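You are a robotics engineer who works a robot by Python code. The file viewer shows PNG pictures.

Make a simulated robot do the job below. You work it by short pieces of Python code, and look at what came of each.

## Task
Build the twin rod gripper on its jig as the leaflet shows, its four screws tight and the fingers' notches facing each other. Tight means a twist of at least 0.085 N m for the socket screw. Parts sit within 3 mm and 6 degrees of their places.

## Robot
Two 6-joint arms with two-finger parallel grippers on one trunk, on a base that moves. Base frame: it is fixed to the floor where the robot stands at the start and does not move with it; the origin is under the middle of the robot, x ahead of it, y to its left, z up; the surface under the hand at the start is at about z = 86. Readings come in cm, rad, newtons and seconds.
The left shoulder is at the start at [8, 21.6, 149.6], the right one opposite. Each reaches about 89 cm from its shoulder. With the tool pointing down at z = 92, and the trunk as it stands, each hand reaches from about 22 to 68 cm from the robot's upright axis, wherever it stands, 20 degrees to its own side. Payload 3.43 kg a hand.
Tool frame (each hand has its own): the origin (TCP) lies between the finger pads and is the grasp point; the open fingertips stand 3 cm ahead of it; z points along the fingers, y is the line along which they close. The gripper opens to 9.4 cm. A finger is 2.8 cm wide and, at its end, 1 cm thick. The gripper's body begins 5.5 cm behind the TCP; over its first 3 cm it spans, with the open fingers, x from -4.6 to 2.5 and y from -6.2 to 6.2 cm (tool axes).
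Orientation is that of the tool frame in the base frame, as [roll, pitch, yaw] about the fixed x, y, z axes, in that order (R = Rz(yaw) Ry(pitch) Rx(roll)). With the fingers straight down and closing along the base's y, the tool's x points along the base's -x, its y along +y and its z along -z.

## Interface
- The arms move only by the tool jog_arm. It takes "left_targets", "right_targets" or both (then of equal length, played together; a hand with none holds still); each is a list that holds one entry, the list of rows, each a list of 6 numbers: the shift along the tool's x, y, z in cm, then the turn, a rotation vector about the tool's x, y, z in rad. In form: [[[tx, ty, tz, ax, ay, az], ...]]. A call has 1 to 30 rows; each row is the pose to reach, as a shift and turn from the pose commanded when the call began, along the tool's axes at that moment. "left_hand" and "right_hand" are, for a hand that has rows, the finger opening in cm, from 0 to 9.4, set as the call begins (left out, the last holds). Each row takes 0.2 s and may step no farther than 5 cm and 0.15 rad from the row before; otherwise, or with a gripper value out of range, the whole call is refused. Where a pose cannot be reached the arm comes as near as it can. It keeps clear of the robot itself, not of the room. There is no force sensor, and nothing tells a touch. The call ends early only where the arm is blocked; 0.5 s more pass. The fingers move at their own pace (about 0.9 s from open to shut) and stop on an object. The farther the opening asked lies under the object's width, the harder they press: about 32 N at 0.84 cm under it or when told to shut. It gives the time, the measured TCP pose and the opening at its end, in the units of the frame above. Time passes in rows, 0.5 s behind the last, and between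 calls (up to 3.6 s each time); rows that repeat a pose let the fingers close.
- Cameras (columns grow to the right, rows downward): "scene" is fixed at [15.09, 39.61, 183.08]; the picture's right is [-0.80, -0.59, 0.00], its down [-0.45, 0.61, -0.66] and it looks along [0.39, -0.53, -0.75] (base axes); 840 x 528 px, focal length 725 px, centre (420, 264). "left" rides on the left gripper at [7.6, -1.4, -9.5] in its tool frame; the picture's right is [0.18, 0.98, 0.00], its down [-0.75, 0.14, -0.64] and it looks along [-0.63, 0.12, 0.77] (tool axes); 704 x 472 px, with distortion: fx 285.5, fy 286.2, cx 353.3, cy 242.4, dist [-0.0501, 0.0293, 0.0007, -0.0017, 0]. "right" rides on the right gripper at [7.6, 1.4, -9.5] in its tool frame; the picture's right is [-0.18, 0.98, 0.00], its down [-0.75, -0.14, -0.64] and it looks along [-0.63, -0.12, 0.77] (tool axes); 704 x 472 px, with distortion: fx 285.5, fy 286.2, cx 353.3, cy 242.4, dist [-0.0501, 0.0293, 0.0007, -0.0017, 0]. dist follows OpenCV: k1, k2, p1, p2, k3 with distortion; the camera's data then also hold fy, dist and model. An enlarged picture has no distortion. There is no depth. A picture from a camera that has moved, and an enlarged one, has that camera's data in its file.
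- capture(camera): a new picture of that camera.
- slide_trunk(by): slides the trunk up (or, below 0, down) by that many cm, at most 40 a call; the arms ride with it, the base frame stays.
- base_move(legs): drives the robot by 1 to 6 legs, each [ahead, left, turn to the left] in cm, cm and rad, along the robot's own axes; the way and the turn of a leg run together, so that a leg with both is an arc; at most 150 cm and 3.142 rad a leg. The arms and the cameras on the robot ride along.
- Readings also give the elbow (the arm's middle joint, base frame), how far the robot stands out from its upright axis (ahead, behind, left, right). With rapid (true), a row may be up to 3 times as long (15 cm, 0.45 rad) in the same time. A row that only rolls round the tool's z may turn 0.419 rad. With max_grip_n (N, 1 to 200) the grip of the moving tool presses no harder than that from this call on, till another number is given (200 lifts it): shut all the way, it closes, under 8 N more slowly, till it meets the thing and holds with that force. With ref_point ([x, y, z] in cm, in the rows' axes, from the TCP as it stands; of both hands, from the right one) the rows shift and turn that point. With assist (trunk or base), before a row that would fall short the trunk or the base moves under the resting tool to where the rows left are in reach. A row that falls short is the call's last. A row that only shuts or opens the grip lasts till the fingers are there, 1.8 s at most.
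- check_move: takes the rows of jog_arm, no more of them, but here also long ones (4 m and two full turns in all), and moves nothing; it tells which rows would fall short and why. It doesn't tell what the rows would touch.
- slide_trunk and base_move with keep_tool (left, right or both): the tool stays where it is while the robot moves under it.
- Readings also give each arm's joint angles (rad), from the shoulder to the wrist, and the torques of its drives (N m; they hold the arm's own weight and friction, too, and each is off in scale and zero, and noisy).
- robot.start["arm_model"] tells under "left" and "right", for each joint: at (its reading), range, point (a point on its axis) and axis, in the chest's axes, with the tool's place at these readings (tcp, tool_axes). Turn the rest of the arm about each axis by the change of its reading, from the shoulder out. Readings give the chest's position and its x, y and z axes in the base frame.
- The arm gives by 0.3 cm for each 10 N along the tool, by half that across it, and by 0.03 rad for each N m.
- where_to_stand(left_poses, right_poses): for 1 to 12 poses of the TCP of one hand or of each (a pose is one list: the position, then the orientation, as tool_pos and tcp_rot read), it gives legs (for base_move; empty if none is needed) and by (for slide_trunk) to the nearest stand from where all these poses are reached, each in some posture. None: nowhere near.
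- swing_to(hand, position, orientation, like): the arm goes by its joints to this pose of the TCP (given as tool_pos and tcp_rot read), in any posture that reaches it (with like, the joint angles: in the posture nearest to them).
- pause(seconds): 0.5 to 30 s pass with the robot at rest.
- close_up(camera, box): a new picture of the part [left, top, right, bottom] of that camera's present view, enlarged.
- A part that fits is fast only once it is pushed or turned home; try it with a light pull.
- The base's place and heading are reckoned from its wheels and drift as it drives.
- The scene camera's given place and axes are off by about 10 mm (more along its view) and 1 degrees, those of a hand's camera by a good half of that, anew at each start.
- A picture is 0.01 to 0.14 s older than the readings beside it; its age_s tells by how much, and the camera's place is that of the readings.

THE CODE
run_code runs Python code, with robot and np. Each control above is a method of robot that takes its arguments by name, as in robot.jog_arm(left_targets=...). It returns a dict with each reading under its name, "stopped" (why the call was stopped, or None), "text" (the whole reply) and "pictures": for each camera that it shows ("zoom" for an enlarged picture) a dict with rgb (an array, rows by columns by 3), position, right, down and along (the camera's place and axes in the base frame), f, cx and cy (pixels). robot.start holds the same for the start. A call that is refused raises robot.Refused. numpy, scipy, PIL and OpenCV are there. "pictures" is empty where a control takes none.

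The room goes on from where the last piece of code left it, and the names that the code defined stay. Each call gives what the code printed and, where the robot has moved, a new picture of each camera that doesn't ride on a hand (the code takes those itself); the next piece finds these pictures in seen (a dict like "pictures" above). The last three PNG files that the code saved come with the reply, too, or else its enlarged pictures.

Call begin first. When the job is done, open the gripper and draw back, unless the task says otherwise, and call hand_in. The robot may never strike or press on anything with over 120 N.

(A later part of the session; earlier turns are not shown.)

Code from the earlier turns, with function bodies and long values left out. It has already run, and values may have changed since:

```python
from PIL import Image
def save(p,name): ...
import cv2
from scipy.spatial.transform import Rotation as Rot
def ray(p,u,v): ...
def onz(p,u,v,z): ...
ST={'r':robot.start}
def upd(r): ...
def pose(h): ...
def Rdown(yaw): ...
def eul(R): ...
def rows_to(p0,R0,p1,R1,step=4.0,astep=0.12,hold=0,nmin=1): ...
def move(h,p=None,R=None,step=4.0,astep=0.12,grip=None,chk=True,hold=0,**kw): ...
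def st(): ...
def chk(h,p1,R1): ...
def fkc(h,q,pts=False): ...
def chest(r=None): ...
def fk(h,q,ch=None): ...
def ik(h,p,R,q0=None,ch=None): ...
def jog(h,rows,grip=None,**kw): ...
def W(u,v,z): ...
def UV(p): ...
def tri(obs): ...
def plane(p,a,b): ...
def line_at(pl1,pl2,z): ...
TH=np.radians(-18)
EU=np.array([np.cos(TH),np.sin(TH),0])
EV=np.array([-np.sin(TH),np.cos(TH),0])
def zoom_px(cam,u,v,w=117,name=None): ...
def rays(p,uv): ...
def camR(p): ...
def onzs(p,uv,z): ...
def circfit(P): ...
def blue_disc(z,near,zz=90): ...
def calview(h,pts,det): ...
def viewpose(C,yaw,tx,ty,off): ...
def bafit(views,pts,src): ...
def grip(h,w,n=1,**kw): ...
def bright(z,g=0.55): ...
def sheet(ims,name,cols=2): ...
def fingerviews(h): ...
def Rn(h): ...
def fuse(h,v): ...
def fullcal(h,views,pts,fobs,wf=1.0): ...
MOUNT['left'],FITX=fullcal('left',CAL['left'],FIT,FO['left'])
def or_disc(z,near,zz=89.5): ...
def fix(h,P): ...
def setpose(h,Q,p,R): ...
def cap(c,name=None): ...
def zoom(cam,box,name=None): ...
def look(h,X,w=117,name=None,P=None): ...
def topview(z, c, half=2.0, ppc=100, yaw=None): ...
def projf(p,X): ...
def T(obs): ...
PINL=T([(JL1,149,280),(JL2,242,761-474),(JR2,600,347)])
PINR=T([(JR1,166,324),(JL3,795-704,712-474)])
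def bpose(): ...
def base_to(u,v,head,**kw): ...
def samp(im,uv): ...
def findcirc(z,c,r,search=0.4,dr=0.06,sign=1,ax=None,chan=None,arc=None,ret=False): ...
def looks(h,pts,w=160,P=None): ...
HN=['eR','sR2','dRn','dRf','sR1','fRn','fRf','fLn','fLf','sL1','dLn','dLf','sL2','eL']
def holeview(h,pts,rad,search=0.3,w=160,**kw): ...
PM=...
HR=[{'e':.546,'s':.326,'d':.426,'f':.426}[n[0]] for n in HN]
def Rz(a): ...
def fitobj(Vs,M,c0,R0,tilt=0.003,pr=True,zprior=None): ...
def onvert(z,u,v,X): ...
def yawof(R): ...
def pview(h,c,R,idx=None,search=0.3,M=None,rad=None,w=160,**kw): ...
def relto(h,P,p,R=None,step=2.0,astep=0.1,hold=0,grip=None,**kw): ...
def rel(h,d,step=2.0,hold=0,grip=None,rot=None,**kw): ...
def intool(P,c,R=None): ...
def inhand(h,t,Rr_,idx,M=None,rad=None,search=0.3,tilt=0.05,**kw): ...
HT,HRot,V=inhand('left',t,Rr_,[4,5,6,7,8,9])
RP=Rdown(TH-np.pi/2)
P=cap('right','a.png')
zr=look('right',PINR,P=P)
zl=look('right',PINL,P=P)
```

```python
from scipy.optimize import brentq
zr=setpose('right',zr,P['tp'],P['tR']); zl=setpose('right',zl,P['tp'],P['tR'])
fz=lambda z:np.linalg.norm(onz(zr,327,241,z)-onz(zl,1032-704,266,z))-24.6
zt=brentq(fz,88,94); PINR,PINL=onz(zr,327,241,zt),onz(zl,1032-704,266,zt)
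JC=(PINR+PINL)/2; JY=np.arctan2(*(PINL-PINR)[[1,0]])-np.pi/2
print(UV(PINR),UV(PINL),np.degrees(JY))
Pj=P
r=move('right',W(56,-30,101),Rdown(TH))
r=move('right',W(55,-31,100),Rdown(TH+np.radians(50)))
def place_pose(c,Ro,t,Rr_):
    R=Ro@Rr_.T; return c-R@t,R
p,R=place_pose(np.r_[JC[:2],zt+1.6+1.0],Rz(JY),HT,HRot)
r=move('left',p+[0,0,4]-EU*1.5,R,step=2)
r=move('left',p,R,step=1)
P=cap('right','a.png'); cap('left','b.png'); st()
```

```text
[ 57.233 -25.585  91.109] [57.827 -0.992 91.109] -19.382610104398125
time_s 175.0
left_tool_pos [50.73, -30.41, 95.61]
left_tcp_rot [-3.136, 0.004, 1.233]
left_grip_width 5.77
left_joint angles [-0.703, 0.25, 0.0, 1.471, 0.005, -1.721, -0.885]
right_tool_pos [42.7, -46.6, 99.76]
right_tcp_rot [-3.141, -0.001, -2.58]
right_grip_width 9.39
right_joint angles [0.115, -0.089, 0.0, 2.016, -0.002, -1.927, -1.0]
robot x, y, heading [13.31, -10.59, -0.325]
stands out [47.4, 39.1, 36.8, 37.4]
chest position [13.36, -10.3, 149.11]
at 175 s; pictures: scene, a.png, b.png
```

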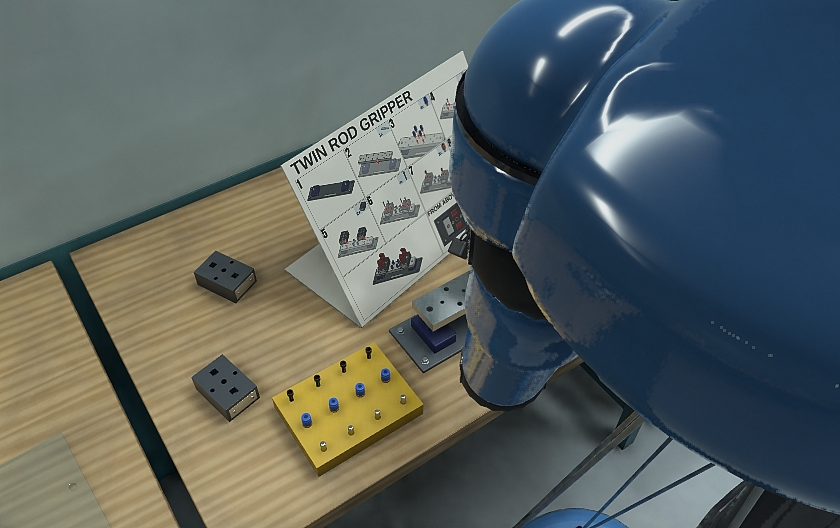

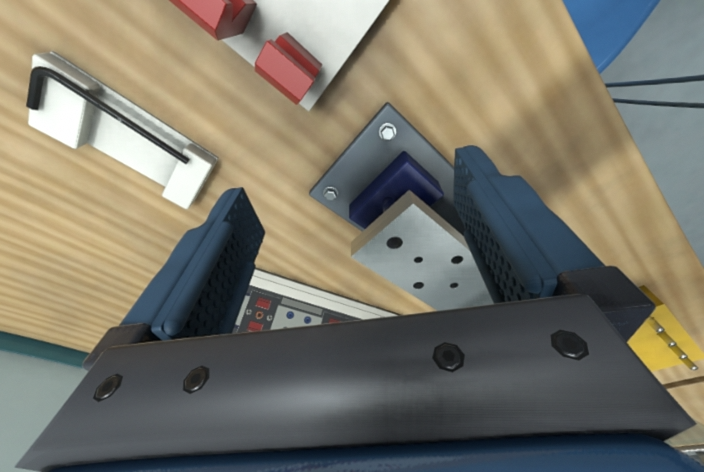

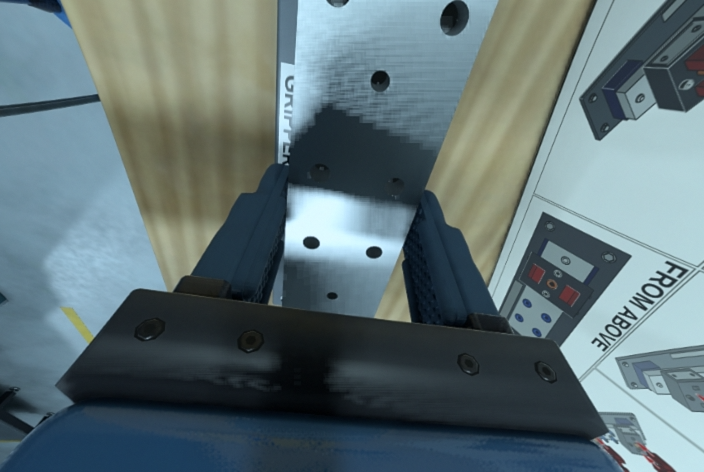

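```python
HT,HRot,V=inhand('left',HT,HRot,[4,5,6,7,8,9])
pl,Rl=V['P']['tp'],V['P']['tR']; c=pl+Rl@HT; Ro=Rl@HRot
V=pview('right',c,Ro,[0,1,2,3,4],search=0.5); c2,Ro2=fitobj(V,PM,c,Ro,tilt=0.01)
print('holes by right cam',UV(c2+Ro2@PM[0]),UV(c2+Ro2@PM[13]),'pins',UV(PINR),UV(PINL))
zb=look('right',onz(V['P'],332,193,87),name='a.png')
```

```text
obj [ 57.605 -13.185  93.864] rpy deg [-0.255  0.202 -1.346] rms mm 0.012 n 6
in hand [-0.012 -0.002  1.698] [ 0.064 -0.035  0.001]
obj [ 57.704 -13.216  93.967] rpy deg [-0.124  0.057 -1.565] rms mm 0.009 n 5
holes by right cam [ 57.368 -25.512  93.994] [58.04  -0.921 93.941] pins [ 57.233 -25.585  91.109] [57.827 -0.992 91.109]
at 175 s; pictures: a.png
```

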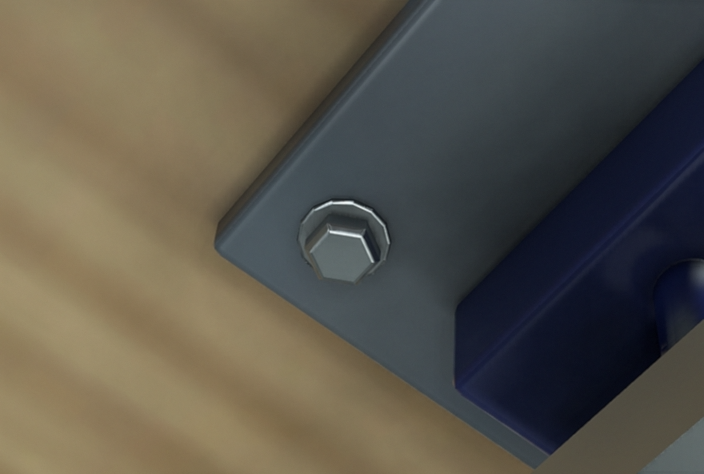

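```python
T([(zb,343,256),(zr,350,390)]); print(UV(onz(zb,343,256,87.1)),UV(onz(zr,350,390,87.1)))
rel('left',W(-0.13,-0.08,-0.9),step=0.5,rot=[0,0,np.radians(0.1)])
def watch():
    global c2,Ro2
    p,R=pose('left'); V=pview('right',p+R@HT,R@HRot,[0,1,2,3,4],search=0.4); c2,Ro2=fitobj(V,PM,p+R@HT,R@HRot,tilt=0.02)
    print('  tcp',UV(p),'holes',UV(c2+Ro2@PM[0]),UV(c2+Ro2@PM[13]),ST['r']['left_joint torques']); return V
watch()
for k in range(2):
    rel('left',[0,0,-0.4],step=0.2); V=watch()
save(V['zs'][0],'a.png')
```

```text
[ 60.625 -28.939  87.421] [0.025, 0.025]
[ 60.825 -28.839  87.1  ] [ 60.735 -29.154  87.1  ]
obj [ 57.52  -13.338  92.932] rpy deg [-0.086  0.089 -1.527] rms mm 0.007 n 5
  tcp [ 57.473 -13.301  94.53 ] holes [ 57.193 -25.634  92.951] [57.848 -1.043 92.914] [-1.23, 16.22, 0.31, 9.34, 0.28, -0.11, 0.13]
obj [ 57.519 -13.289  92.53 ] rpy deg [-0.077  0.07  -1.543] rms mm 0.008 n 5
  tcp [ 57.512 -13.225  94.14 ] holes [ 57.188 -25.584  92.547] [57.85  -0.993 92.514] [-0.87, 16.71, 0.55, 9.36, 0.31, -0.03, 0.05]
obj [ 57.573 -13.202  92.172] rpy deg [-0.137 -0.013 -1.483] rms mm 0.008 n 5
  tcp [ 57.477 -13.215  93.69 ] holes [ 57.255 -25.498  92.201] [57.892 -0.906 92.142] [-1.1, 16.22, 0.29, 8.89, 0.54, -0.35, -0.05]
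at 177 s; pictures: scene, a.png
```

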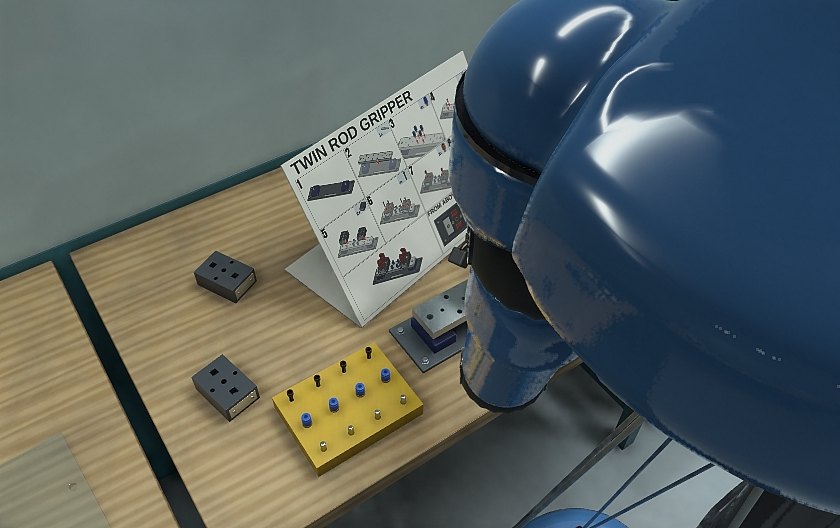

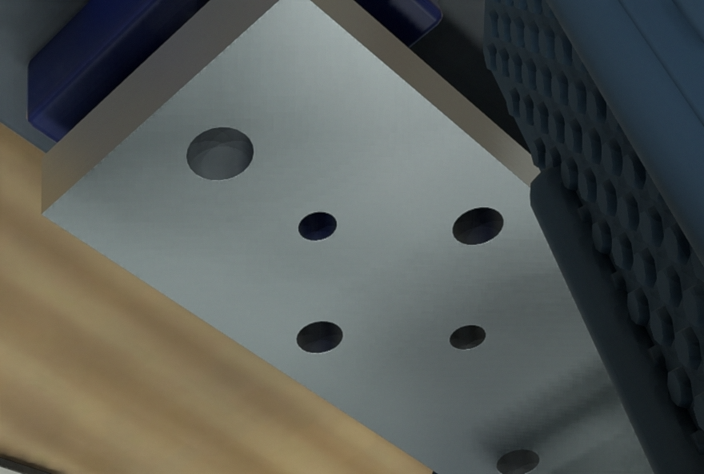

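```python
for k in range(4):
    z0=c2[2]; rel('left',[0,0,-0.45],step=0.15); V=watch()
    if z0-c2[2]<0.2: break
save(V['zs'][0],'a.png')
```

```text
obj [ 57.551 -13.181  91.651] rpy deg [-0.121 -0.    -1.473] rms mm 0.007 n 5
  tcp [ 57.569 -13.207  93.19 ] holes [ 57.235 -25.477  91.677] [57.868 -0.885 91.626] [-0.6, 15.03, 0.3, 8.94, 0.37, -0.45, 0.03]
obj [ 57.552 -13.226  91.198] rpy deg [-0.118 -0.014 -1.499] rms mm 0.010 n 5
  tcp [ 57.531 -13.187  92.68 ] holes [ 57.23  -25.521  91.223] [57.874 -0.93  91.173] [-1.3, 15.29, 0.52, 9.28, 0.44, -0.31, 0.01]
obj [ 57.555 -13.187  90.791] rpy deg [-0.132  0.084 -1.49 ] rms mm 0.008 n 5
  tcp [ 57.534 -13.197  92.37 ] holes [ 57.235 -25.483  90.819] [57.875 -0.891 90.762] [-0.75, 15.94, 0.39, 9.0, 0.26, -0.16, 0.03]
obj [ 57.56  -13.246  90.614] rpy deg [-0.03  -0.095 -1.484] rms mm 0.007 n 5
  tcp [ 57.552 -13.286  92.25 ] holes [ 57.242 -25.542  90.62 ] [57.879 -0.95  90.607] [0.03, 12.21, 0.22, 5.86, 0.46, -0.43, -0.03]
at 182 s; pictures: scene, a.png
```

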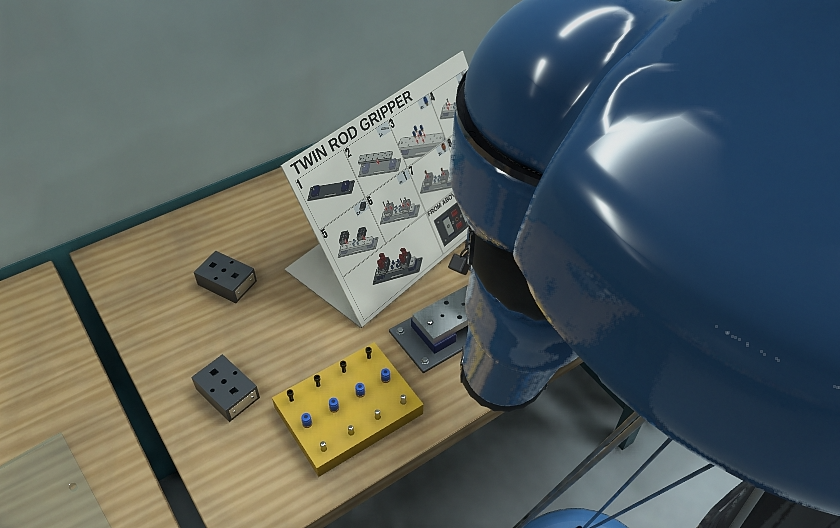

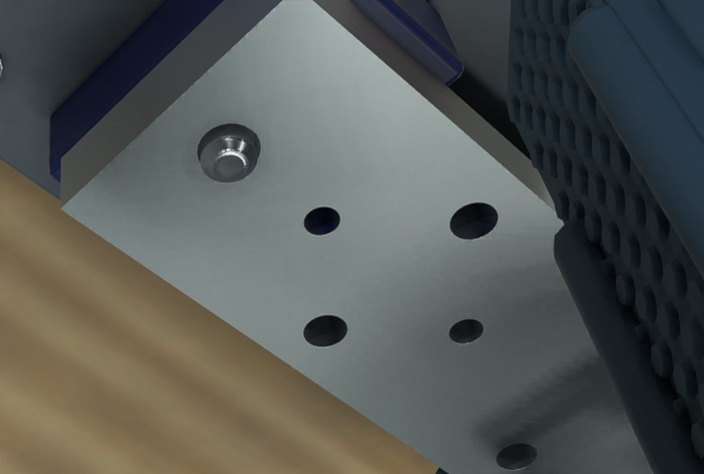

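```python
rel('left',[0,0,-0.35],step=0.15); V=watch()
rel('left',[0,0,0.55],step=0.2); V=watch()
print(grip('left',8))
rel('left',[0,0,6.5])
V=pview('right',c2,Ro2,[0,1,2,3,4],search=0.4); PC,PR=fitobj(V,PM,c2,Ro2,tilt=0.02)
r=move('right',W(54,-38,101),Rdown(TH))
r=move('left',W(56,-10,99),Rdown(TH),astep=0.14)
V=pview('left',PC,PR,search=0.4); PC,PR=fitobj(V,PM,PC,PR,tilt=0.02); save(V['P'],'a.png')
```

```text
obj [ 57.47  -13.336  90.629] rpy deg [-0.049 -0.044 -1.477] rms mm 0.005 n 5
  tcp [ 57.552 -13.286  92.25 ] holes [ 57.153 -25.632  90.64 ] [57.787 -1.04  90.619] [-1.5, 7.7, 0.49, 4.68, 0.54, 0.65, 0.11]
obj [ 57.547 -13.312  90.693] rpy deg [-0.051 -0.088 -1.42 ] rms mm 0.004 n 5
  tcp [ 57.552 -13.286  92.24 ] holes [ 57.242 -25.608  90.705] [57.852 -1.015 90.682] [-1.2, 13.54, 0.48, 7.62, 0.61, -0.26, 0.01]
7.99
obj [ 57.546 -13.298  90.682] rpy deg [ 0.006 -0.043 -1.467] rms mm 0.007 n 5
obj [ 57.622 -13.322  90.5  ] rpy deg [-0.025 -0.116 -1.297] rms mm 0.017 n 12
at 190 s; pictures: scene, a.png
```

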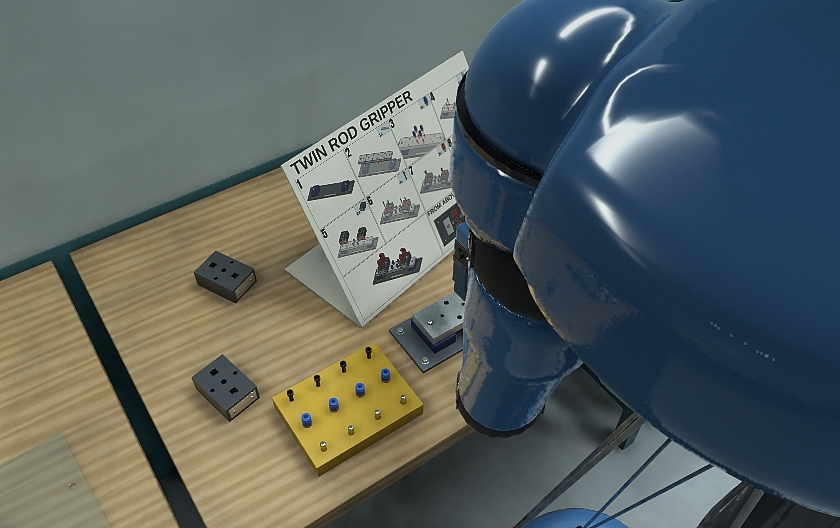

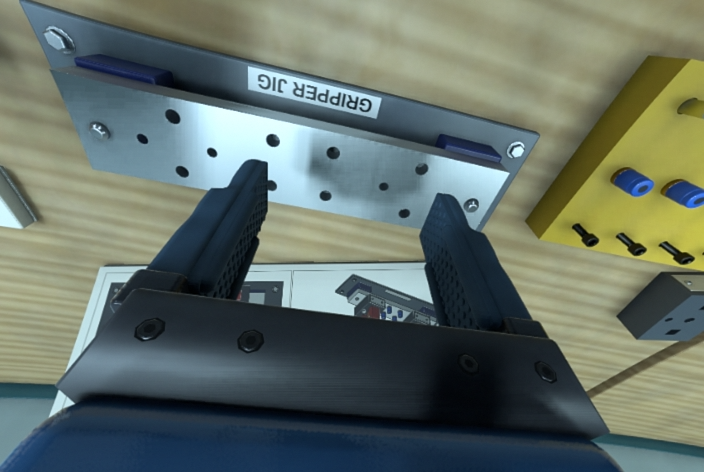

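```python
Rv=Rdown(TH)@Rot.from_rotvec([0,-0.9,0]).as_matrix()
print(ik('left',W(60,-9,104),Rv))
r=move('left',W(54,-9,102),Rdown(TH))
r=move('left',W(60,-9,105),Rv)
P=cap('left'); Image.fromarray(P['rgb']).rotate(180).save('a.png')
```

```text
(array([-0.885, -0.096,  0.   ,  1.91 , -0.701, -1.236,  0.926]), np.float64(3.9747211915126094e-14))
at 194 s; pictures: scene, a.png
```

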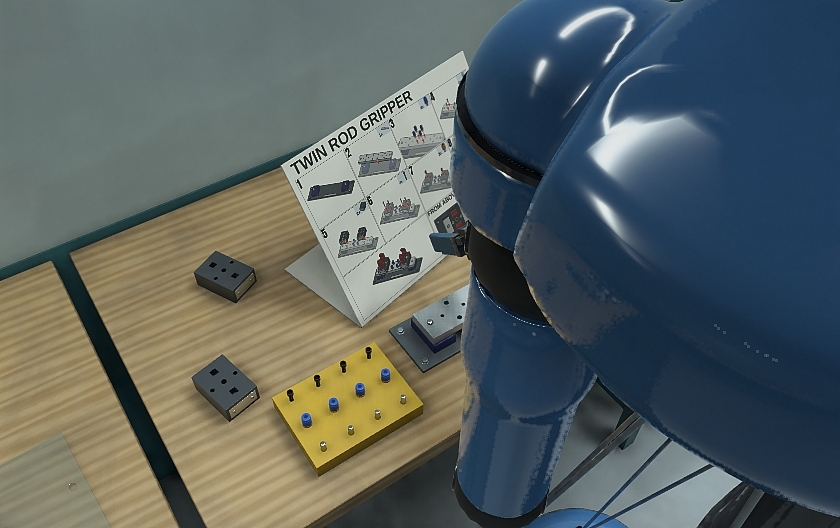

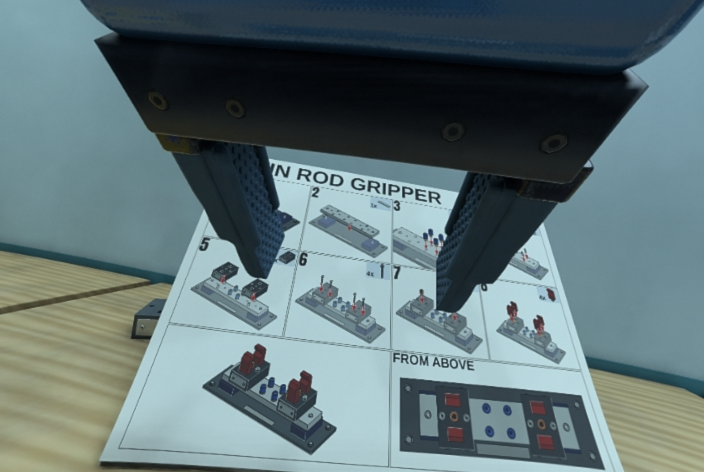

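```python
def zr180(b):
    l,t,r_,bt=b; return zoom('left',[704-r_,472-bt,704-l,472-t])['rgb'][::-1,::-1]
sheet([zr180([190,335,350,455]),zr180([395,365,600,472]),zr180([285,250,400,345]),zr180([380,200,470,270])],'a.png')
sheet([zr180([180,240,300,335]),zr180([470,280,580,365])],'b.png')
```

```text
at 194 s; pictures: a.png, b.png
```

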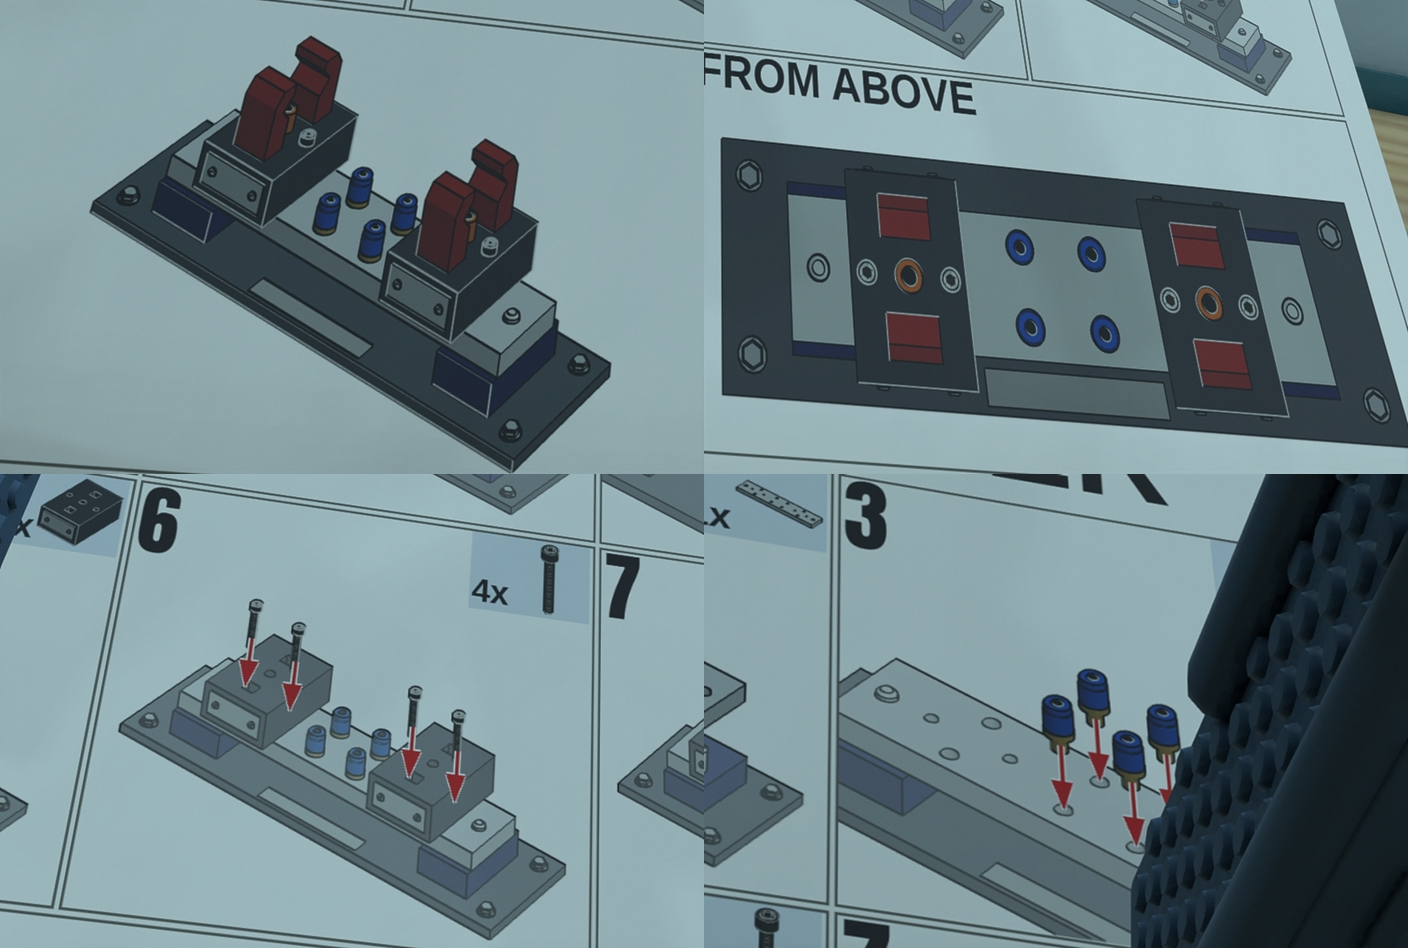

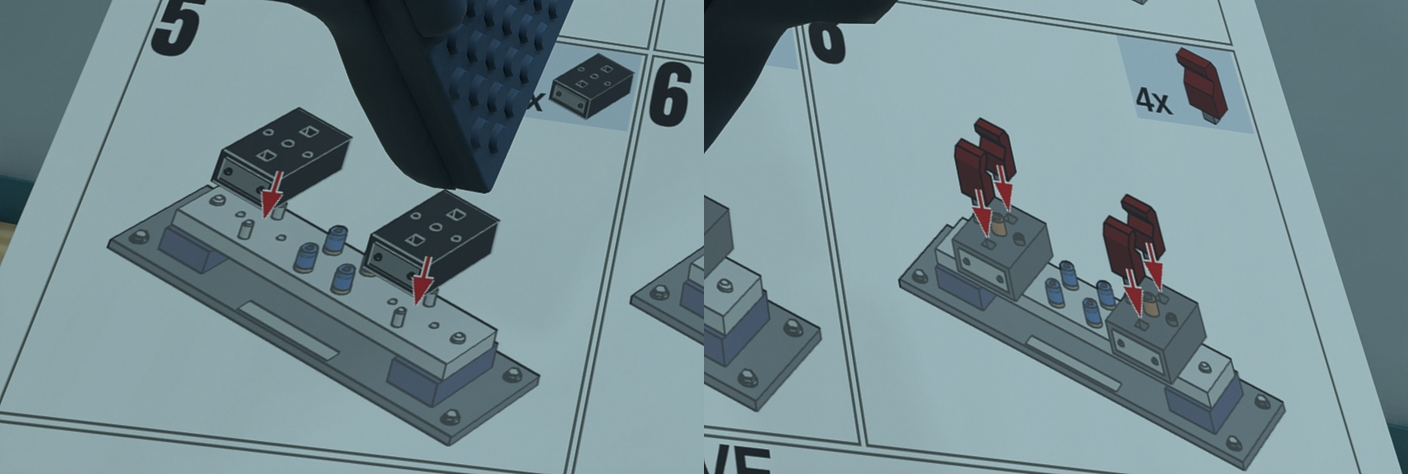

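```python
r=move('left',W(54,-6,102),Rdown(TH))
r=move('left',W(55,17,97),Rdown(TH),grip=9.4)
bl=lambda im:(im[...,2]-im[...,0])/60.
TM=np.array([[0,v,0] for v in(-6.75,-2.25,2.25,6.75)])
TC=FITX.mean(0); TR=Rz(TH-np.radians(1.5))
V=pview('left',TC,TR,M=TM,rad=[0.3]*4,search=0.9,w=117,chan=bl)
print([(UV(o['X']),round(o['r'],3),o['inl']) for o in V['res'].values()])
TC,TR=fitobj(V,TM,TC,TR); VT1=V; save(V['P'],'a.png')
zs1=[look('left',TC+TR@np.array(x),P=V['P']) for x in [(-4.5,2.25,-0.6),(0,2.25,-1),(4.5,2.25,-0.8),(6.75,-9,-2)]]
zs1=[setpose('left',z,V['P']['tp'],V['P']['tR']) for z in zs1]
sheet([bright(z,.7) for z in zs1],'b.png')
```

```text
[(array([54.103, 10.142, 90.781]), np.float64(0.292), 1.0), (array([54.208, 14.614, 90.781]), np.float64(0.292), 1.0), (array([54.309, 19.083, 90.781]), np.float64(0.292), 1.0), (array([54.413, 23.556, 90.781]), np.float64(0.293), 1.0)]
obj [54.299 16.854 90.685] rpy deg [ 0.011  0.    -1.315] rms mm 0.007 n 4
at 197 s; pictures: scene, a.png, b.png
```

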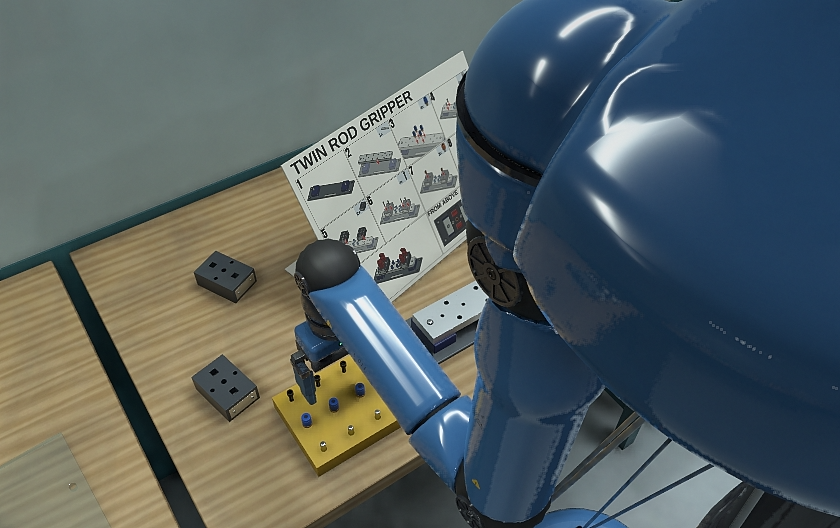

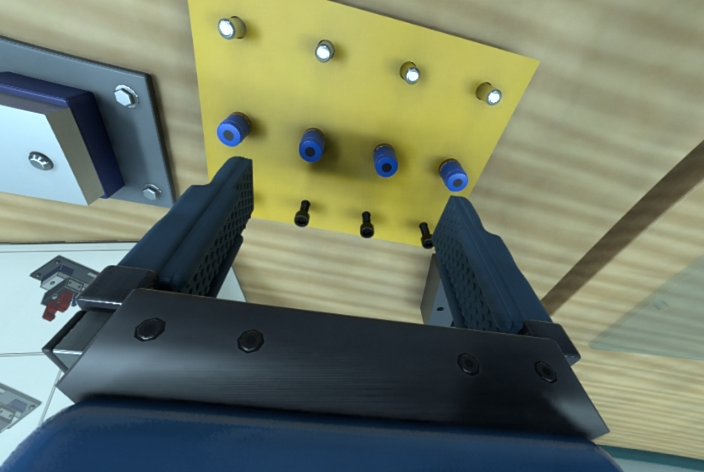

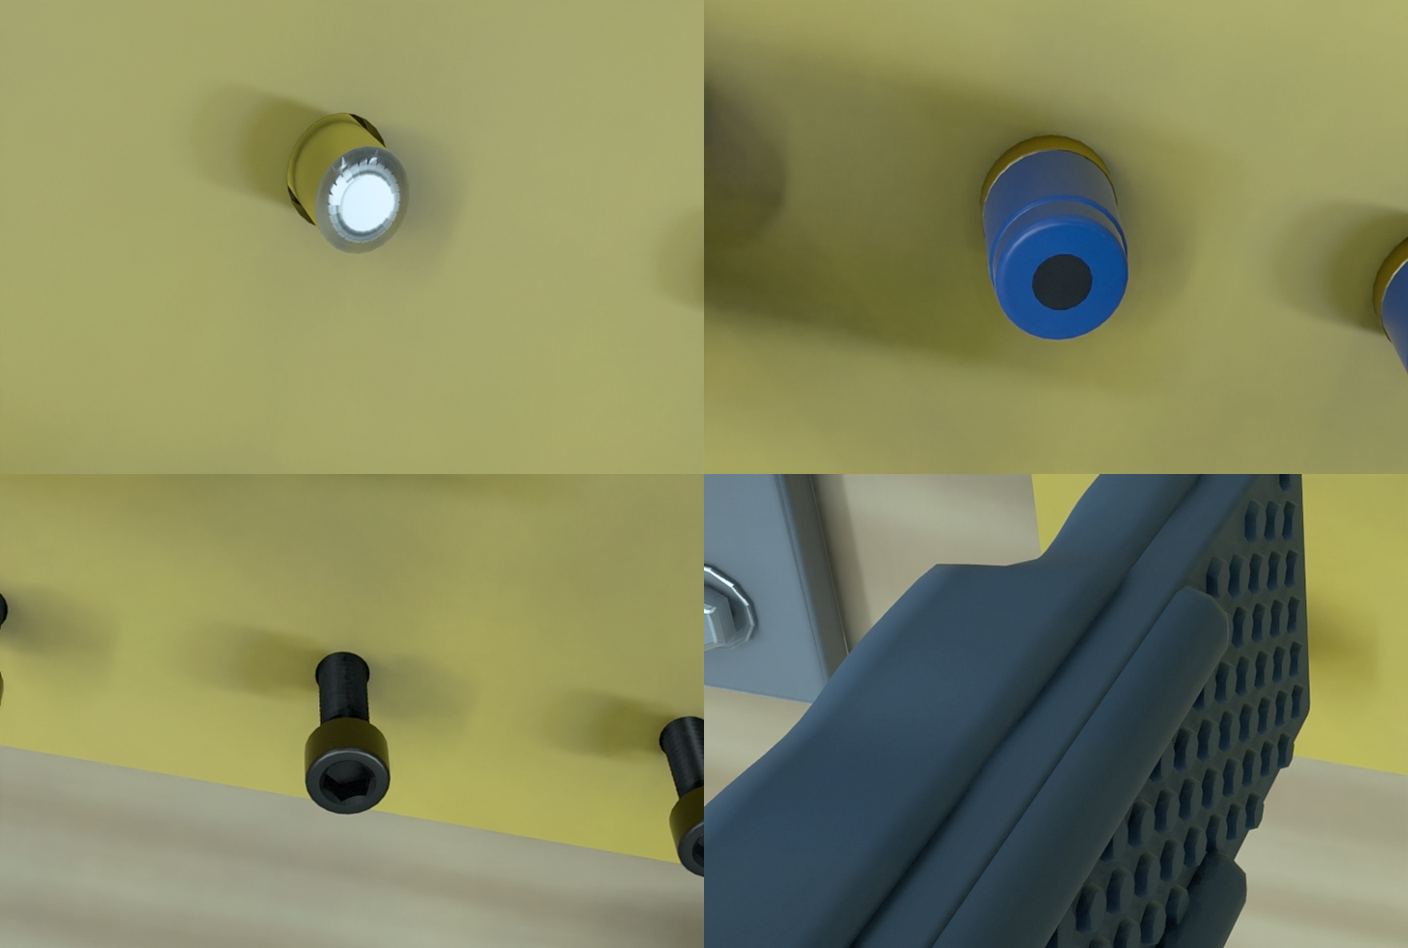

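```python
def anchor(z,c,R,cr,Rr):
    D=Rr@R.T; Q=dict(z); Q['position']=cr+D@(np.array(z['position'])-c)
    for k in('right','down','along'): Q[k]=D@np.array(z[k])
    if 'tp' in z: Q['tp']=cr+D@(z['tp']-c); Q['tR']=D@z['tR']
    return Q
r=move('left',W(48,17,96.5),Rdown(TH))
V=pview('left',TC,TR,M=TM,rad=[0.294]*4,search=0.5,w=117,chan=bl); c,Ro=fitobj(V,TM,TC,TR); VT2=V
zs2=[look('left',TC+TR@np.array(x),P=V['P']) for x in [(-4.5,2.25,-0.6),(0,2.25,-1),(4.5,2.25,-0.8),(-6.75,9,-2)]]
zs2=[anchor(setpose('left',z,V['P']['tp'],V['P']['tR']),c,Ro,TC,TR) for z in zs2]
sheet([bright(z,.7) for z in zs2],'b.png'); save(V['P'],'a.png')
```

```text
obj [54.285 16.828 90.669] rpy deg [-0.   -0.   -1.29] rms mm 0.003 n 3
at 198 s; pictures: scene, b.png, a.png
```

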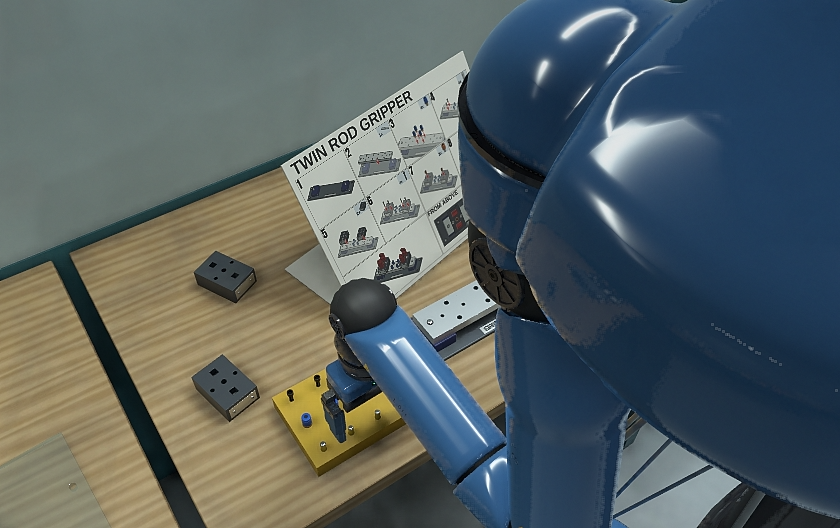

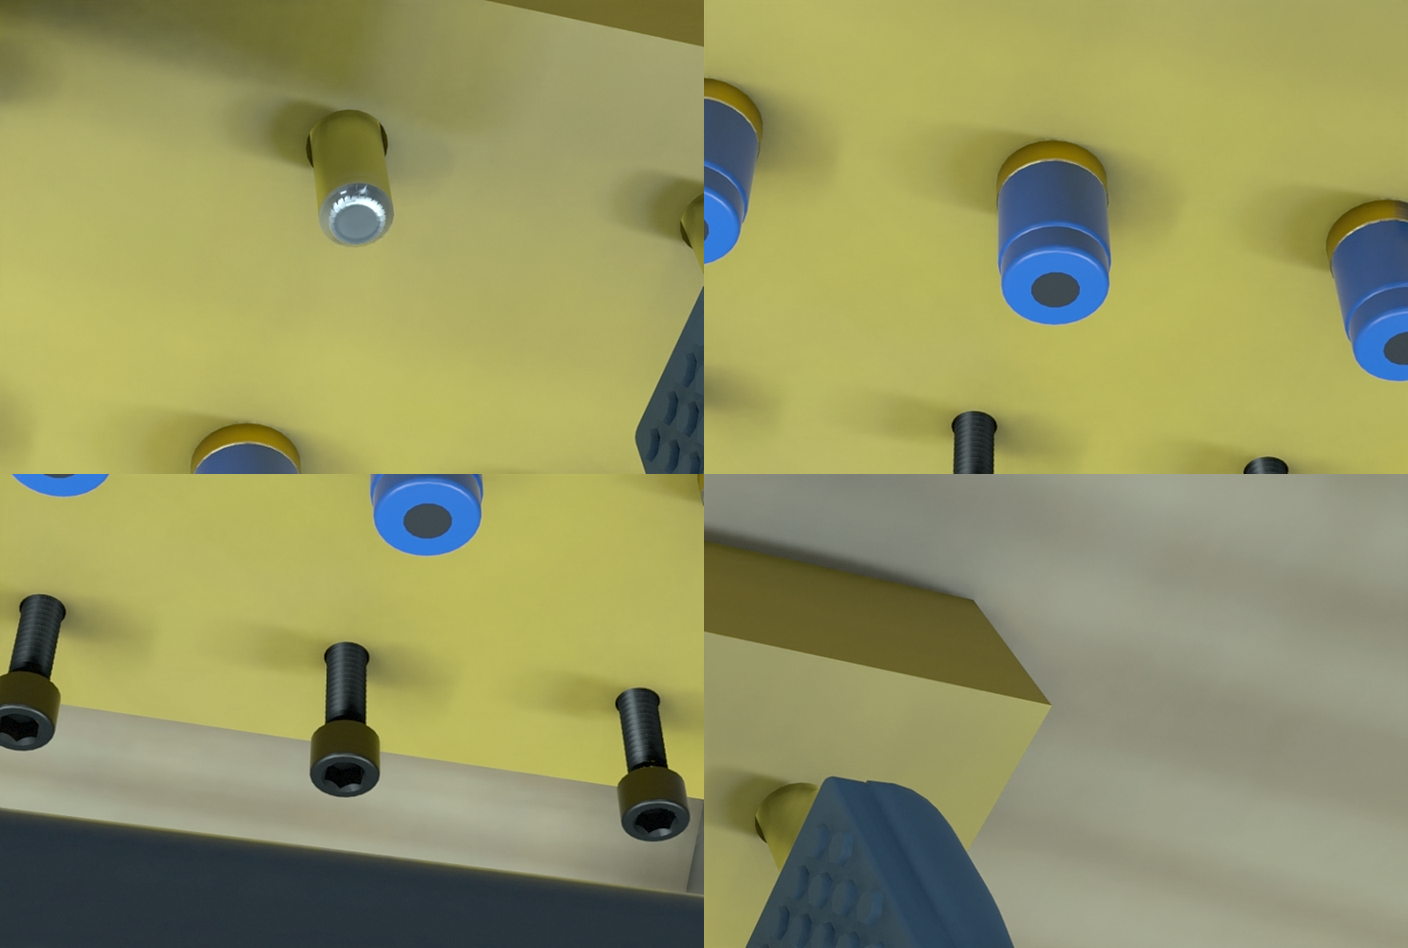

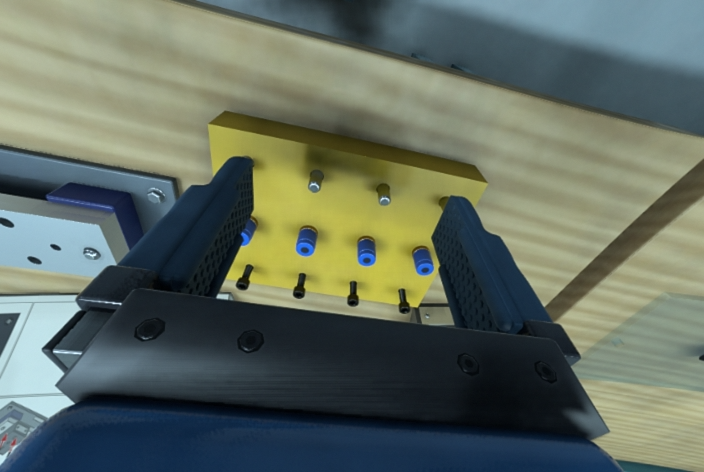

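```python
def TT(obs):
    X,e=tri(obs); print(TR.T@(X-TC),e); return X
TT([(zs1[0],367,203),(zs2[0],357,221)])   # dowel top
TT([(zs1[0],336,167),(zs2[0],347,146)])   # dowel hole
TT([(zs1[1],1062-704,282),(zs2[1],1055-704,290)])
TT([(zs1[2],347,782-474),(zs2[2],344,776-474)])  # screw top
TT([(zs1[2],342,672-474),(zs2[2],347,657-474)])  # screw hole
X=TT([(VT1['P'],540,60),(zs2[3],1051-704,704-474)])
print(onvert(zs2[3],973-704,599-474,X), TC[2])
def ring(z,c,r,ax=None,n=60):
    e1,e2=(EU,EV) if ax is None else ax; th=np.linspace(0,2*np.pi,n)
    return projf(z,np.array(c)+r*np.cos(th)[:,None]*e1+r*np.sin(th)[:,None]*e2)
def draw(im,uvs,col=(255,0,0),dots=True):
    im=np.ascontiguousarray(im)
    for uv in uvs:
        for u,v in uv:
            if 0<=u<im.shape[1] and 0<=v<im.shape[0]: cv2.circle(im,(int(round(u*16)),int(round(v*16))),12,col,-1,cv2.LINE_AA,4)
    return im
c=TC+TR@[0,2.25,0]
sheet([draw(bright(z,.7),[ring(z,c-[0,0,0.05],0.65,n=30),ring(z,c-[0,0,2.0],0.7,n=30)]) for z in (zs1[1],zs2[1])],'a.png')
```

```text
[-4.806  2.262 -0.424] [0.011, 0.011]
[-4.842  2.227 -1.948] [0.012, 0.012]
[-0.002  2.252  0.01 ] [0.0, 0.0]
[4.797 2.247 0.176] [0.0, 0.0]
[ 4.728  2.241 -1.953] [0.007, 0.007]
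[-6.827  8.949 -2.002] [0.015, 0.015]
(np.float64(85.94540389206458), np.float64(0.007281874724751986)) 90.68465833175314
at 198 s; pictures: a.png
```

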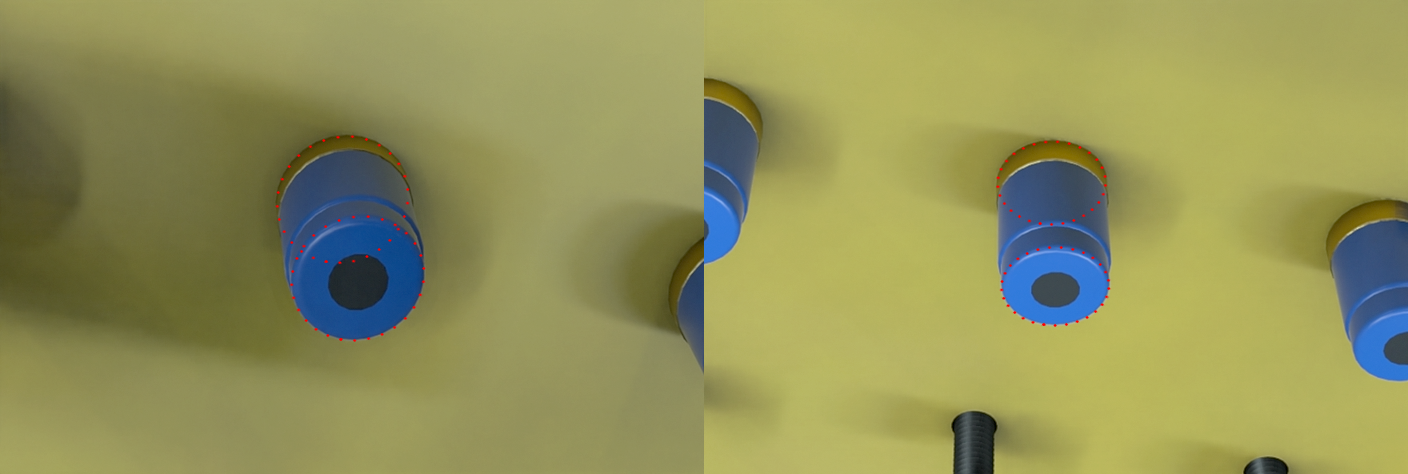

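```python
VS=(-6.75,-2.25,2.25,6.75)
SLOT={(k,i):True for k in 'dfs' for i in range(4)}
ROWX={'d':-4.8,'f':0,'s':4.8}; TOPZ={'d':-0.4,'f':0,'s':0.2}
def traymodel():
    M=[];rad=[];ch=[];key=[]
    for (k,i),full in SLOT.items():
        if full and k=='f': M.append([0,VS[i],0]); rad.append(0.294); ch.append(bl); key.append((k,i))
        elif not full: M.append([ROWX[k],VS[i],-2.0]); rad.append(0.326 if k=='s' else 0.426); ch.append(None); key.append((k,i))
    return np.array(M,float),rad,ch,key
def mview(h,c,R,M,rad,ch=None,search=0.3,w=160,idx=None,dr=0.04,sign=1):
    idx=list(range(len(M))) if idx is None else idx
    pts=c+M[idx]@R.T; P,zs=looks(h,pts,w); res={}
    for k,i in enumerate(idx):
        if zs[k] is None: continue
        o=findcirc(zs[k],pts[k],rad[i],search,dr=dr,sign=sign,chan=None if ch is None else ch[i])
        if o is not None and abs(o['r']-rad[i])<0.05 and o['inl']>=0.6: res[i]=o
    return dict(P=P,res=res,zs={i:zs[k] for k,i in enumerate(idx)})
def trayloc(near=None,search=0.35,maxd=10):
    global TC,TR
    M,rad,ch,key=traymodel(); idx=None
    if near is not None: idx=[i for i in range(len(M)) if np.linalg.norm(M[i,:2]-near[:2])<maxd]
    V=mview('left',TC,TR,M,rad,ch,search,idx=idx); print('  seen',[(key[i],round(o['inl'],2)) for i,o in V['res'].items()])
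    if len(V['res'])>=2: TC,TR=fitobj(V,M,TC,TR,tilt=0.002); V['ok']=True
    else: V['ok']=False; print('TOO FEW')
    return V
RT=Rdown(TH)
top=np.array([0,VS[0],0.]); 
r=move('left',TC+TR@top+[0,0,5],RT,grip=3.2)
V=trayloc(top); print(intool(V['P'],TC+TR@top))
r=relto('left',V['P'],TC+TR@top+[0,0,1.6],RT,step=1)
V=trayloc(top); print(intool(V['P'],TC+TR@top)); save(V['P'],'a.png'); look('left',TC+TR@top,w=160,name='b.png');
```

```text
seen [(('f', 0), 1.0), (('f', 1), 1.0), (('f', 2), 1.0)]
obj [54.309 16.87  90.685] rpy deg [ 0.018  0.    -1.23 ] rms mm 0.004 n 3
[-0.143 -0.15   4.97 ]
  seen [(('f', 0), 1.0), (('f', 1), 1.0), (('f', 2), 1.0)]
obj [54.275 16.823 90.64 ] rpy deg [ 0.006 -0.    -1.311] rms mm 0.004 n 3
[ 0.084 -0.049  1.529]
at 201 s; pictures: scene, a.png, b.png
```

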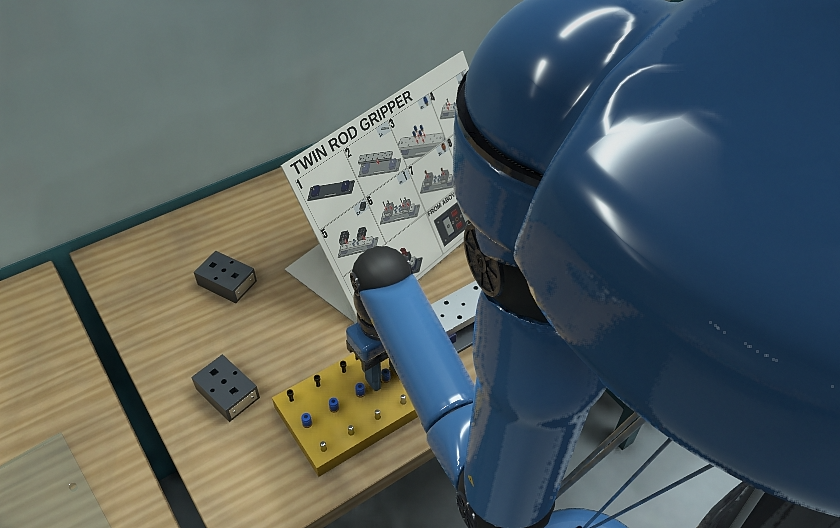

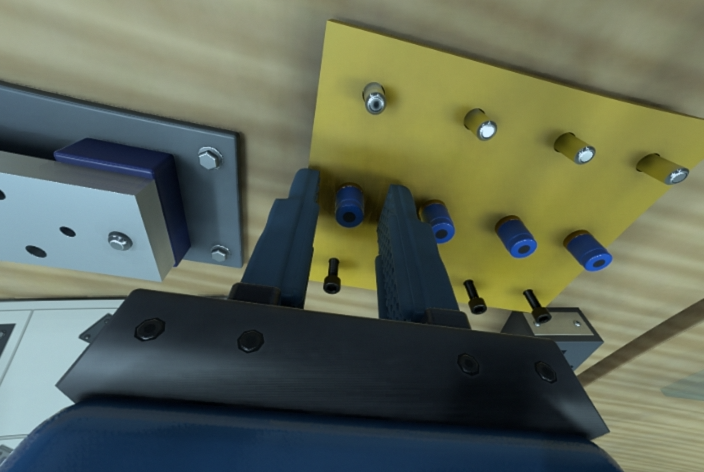

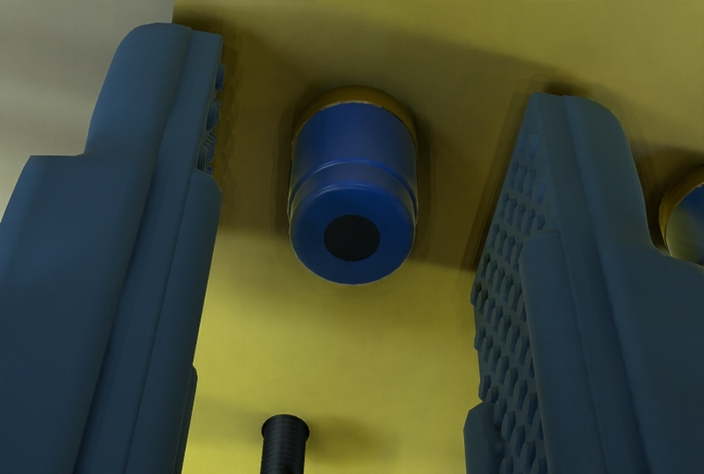

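```python
for k in range(3):
    t=intool(V['P'],TC+TR@top)
    if np.abs(t[:2]).max()<0.02: break
    jog('left',[[t[0],t[1],0,0,0,0]]); V=trayloc(top); print(intool(V['P'],TC+TR@top))
t0=intool(V['P'],TC+TR@top)
print(grip('left',1.8),grip('left',0))
def disc_in_tool(h,t,r,chan=None,sign=1,search=0.2,name=None):
    P=cap(h); X=P['tp']+P['tR']@t; z=setpose(h,look(h,X,P=P,name=name),P['tp'],P['tR'])
    o=findcirc(z,X,r,search,dr=0.03,chan=chan,sign=sign,ax=(P['tR'][:,0],P['tR'][:,1])); t2=intool(P,o['X']); print('  disc in tool',t2,round(o['r'],4),o['inl']); return t2,z
t1,z=disc_in_tool('left',t0,0.294,bl)
rel('left',[0,0,0.6],step=0.15); print(ST['r']['left_joint torques']); t1,z=disc_in_tool('left',t0,0.294,bl)
rel('left',[0,0,2.4],step=0.4); t1,z=disc_in_tool('left',t0,0.294,bl,name='a.png')
```

```text
seen [(('f', 0), 1.0), (('f', 1), 1.0), (('f', 2), 1.0)]
obj [54.307 16.915 90.664] rpy deg [ 0.014 -0.    -1.281] rms mm 0.004 n 3
[0.072 0.041 1.511]
  seen [(('f', 0), 1.0), (('f', 1), 1.0), (('f', 2), 1.0)]
obj [54.32  16.916 90.663] rpy deg [ 0.022 -0.    -1.284] rms mm 0.003 n 3
[0.06  0.038 1.504]
  seen [(('f', 0), 1.0), (('f', 1), 0.88), (('f', 2), 1.0)]
obj [54.311 16.854 90.706] rpy deg [ 0.011 -0.    -1.334] rms mm 0.003 n 3
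[-0.02  -0.019  1.466]
1.83 1.25
  disc in tool [-0.04  -0.002  1.466] 0.293 0.8472222222222222
[-0.77, 6.99, 0.28, 7.45, 0.35, 0.07, 0.08]
  disc in tool [-0.04  -0.001  1.466] 0.2929 0.8333333333333334
  disc in tool [-0.04  -0.     1.466] 0.2923 0.8888888888888888
at 206 s; pictures: scene, a.png
```

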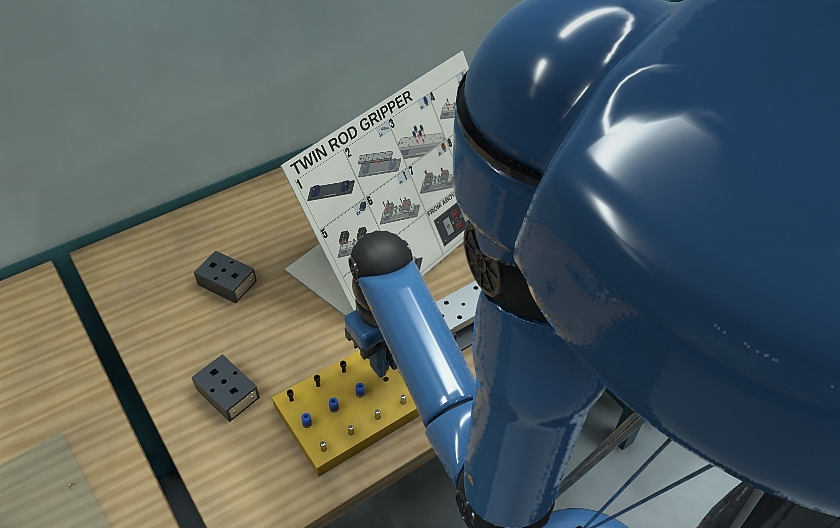

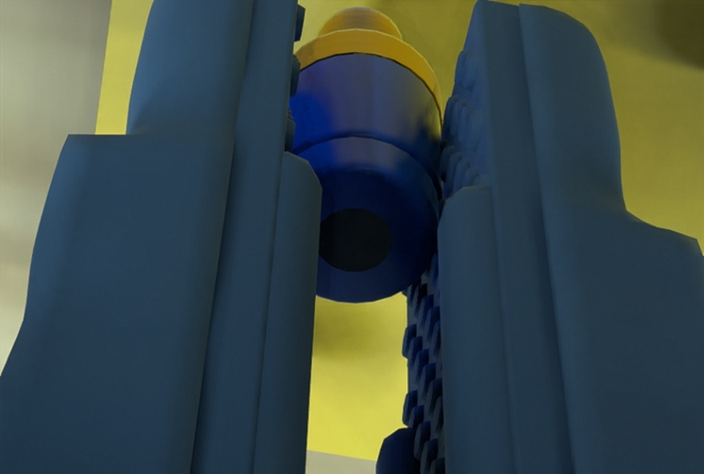

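```python
SLOT[('f',0)]=False
PLATE_FREE=[1,2,3,4,5,6,7,8,9,10,11,12]
def plateloc(h='left',near=None,search=0.3,maxd=7.5,tilt=0.002,excl=()):
    global PC,PR
    idx=[i for i in PLATE_FREE if i not in excl and (near is None or np.linalg.norm(PM[i,:2]-near[:2])<maxd)]
    V=mview(h,PC,PR,PM,HR,None,search,idx=idx); print('  seen',[(HN[i],round(o['inl'],2)) for i,o in V['res'].items()])
    if len(V['res'])>=2: PC,PR=fitobj(V,PM,PC,PR,tilt=tilt); V['ok']=True
    else: V['ok']=False; print('TOO FEW')
    return V
hole=6; HT=t1.copy()
p,R=pose('left'); move('left',[p[0],p[1],98.5],RT)
r=move('left',PC+PR@PM[hole]+[0,0,HT[2]+2.0+3.0],RT)
V=plateloc(near=PM[hole]); print(intool(V['P'],PC+PR@PM[hole])); P=V['P']; save(P,'a.png')
z=setpose('left',look('left',P['tp']+P['tR']@(HT+[0,0,2.2]),P=P),P['tp'],P['tR'])
ax=(P['tR'][:,0],P['tR'][:,1]); tp=lambda d:P['tp']+P['tR']@(HT+[0,0,d])
sheet([bright(z,.7),draw(bright(z,.7),[ring(z,tp(2.0),0.7,ax,30),ring(z,tp(2.8),0.4,ax,30),ring(z,tp(0),0.294,ax,20)])],'b.png')
```

```text
seen [('dRn', 1.0), ('dRf', 1.0), ('sR1', 1.0), ('fRn', 0.9), ('fRf', 0.9), ('fLn', 1.0), ('fLf', 1.0)]
obj [ 57.617 -13.233  90.48 ] rpy deg [-0.04  -0.102 -1.292] rms mm 0.012 n 7
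[ 0.099 -0.119  6.472]
at 209 s; pictures: scene, a.png, b.png
```

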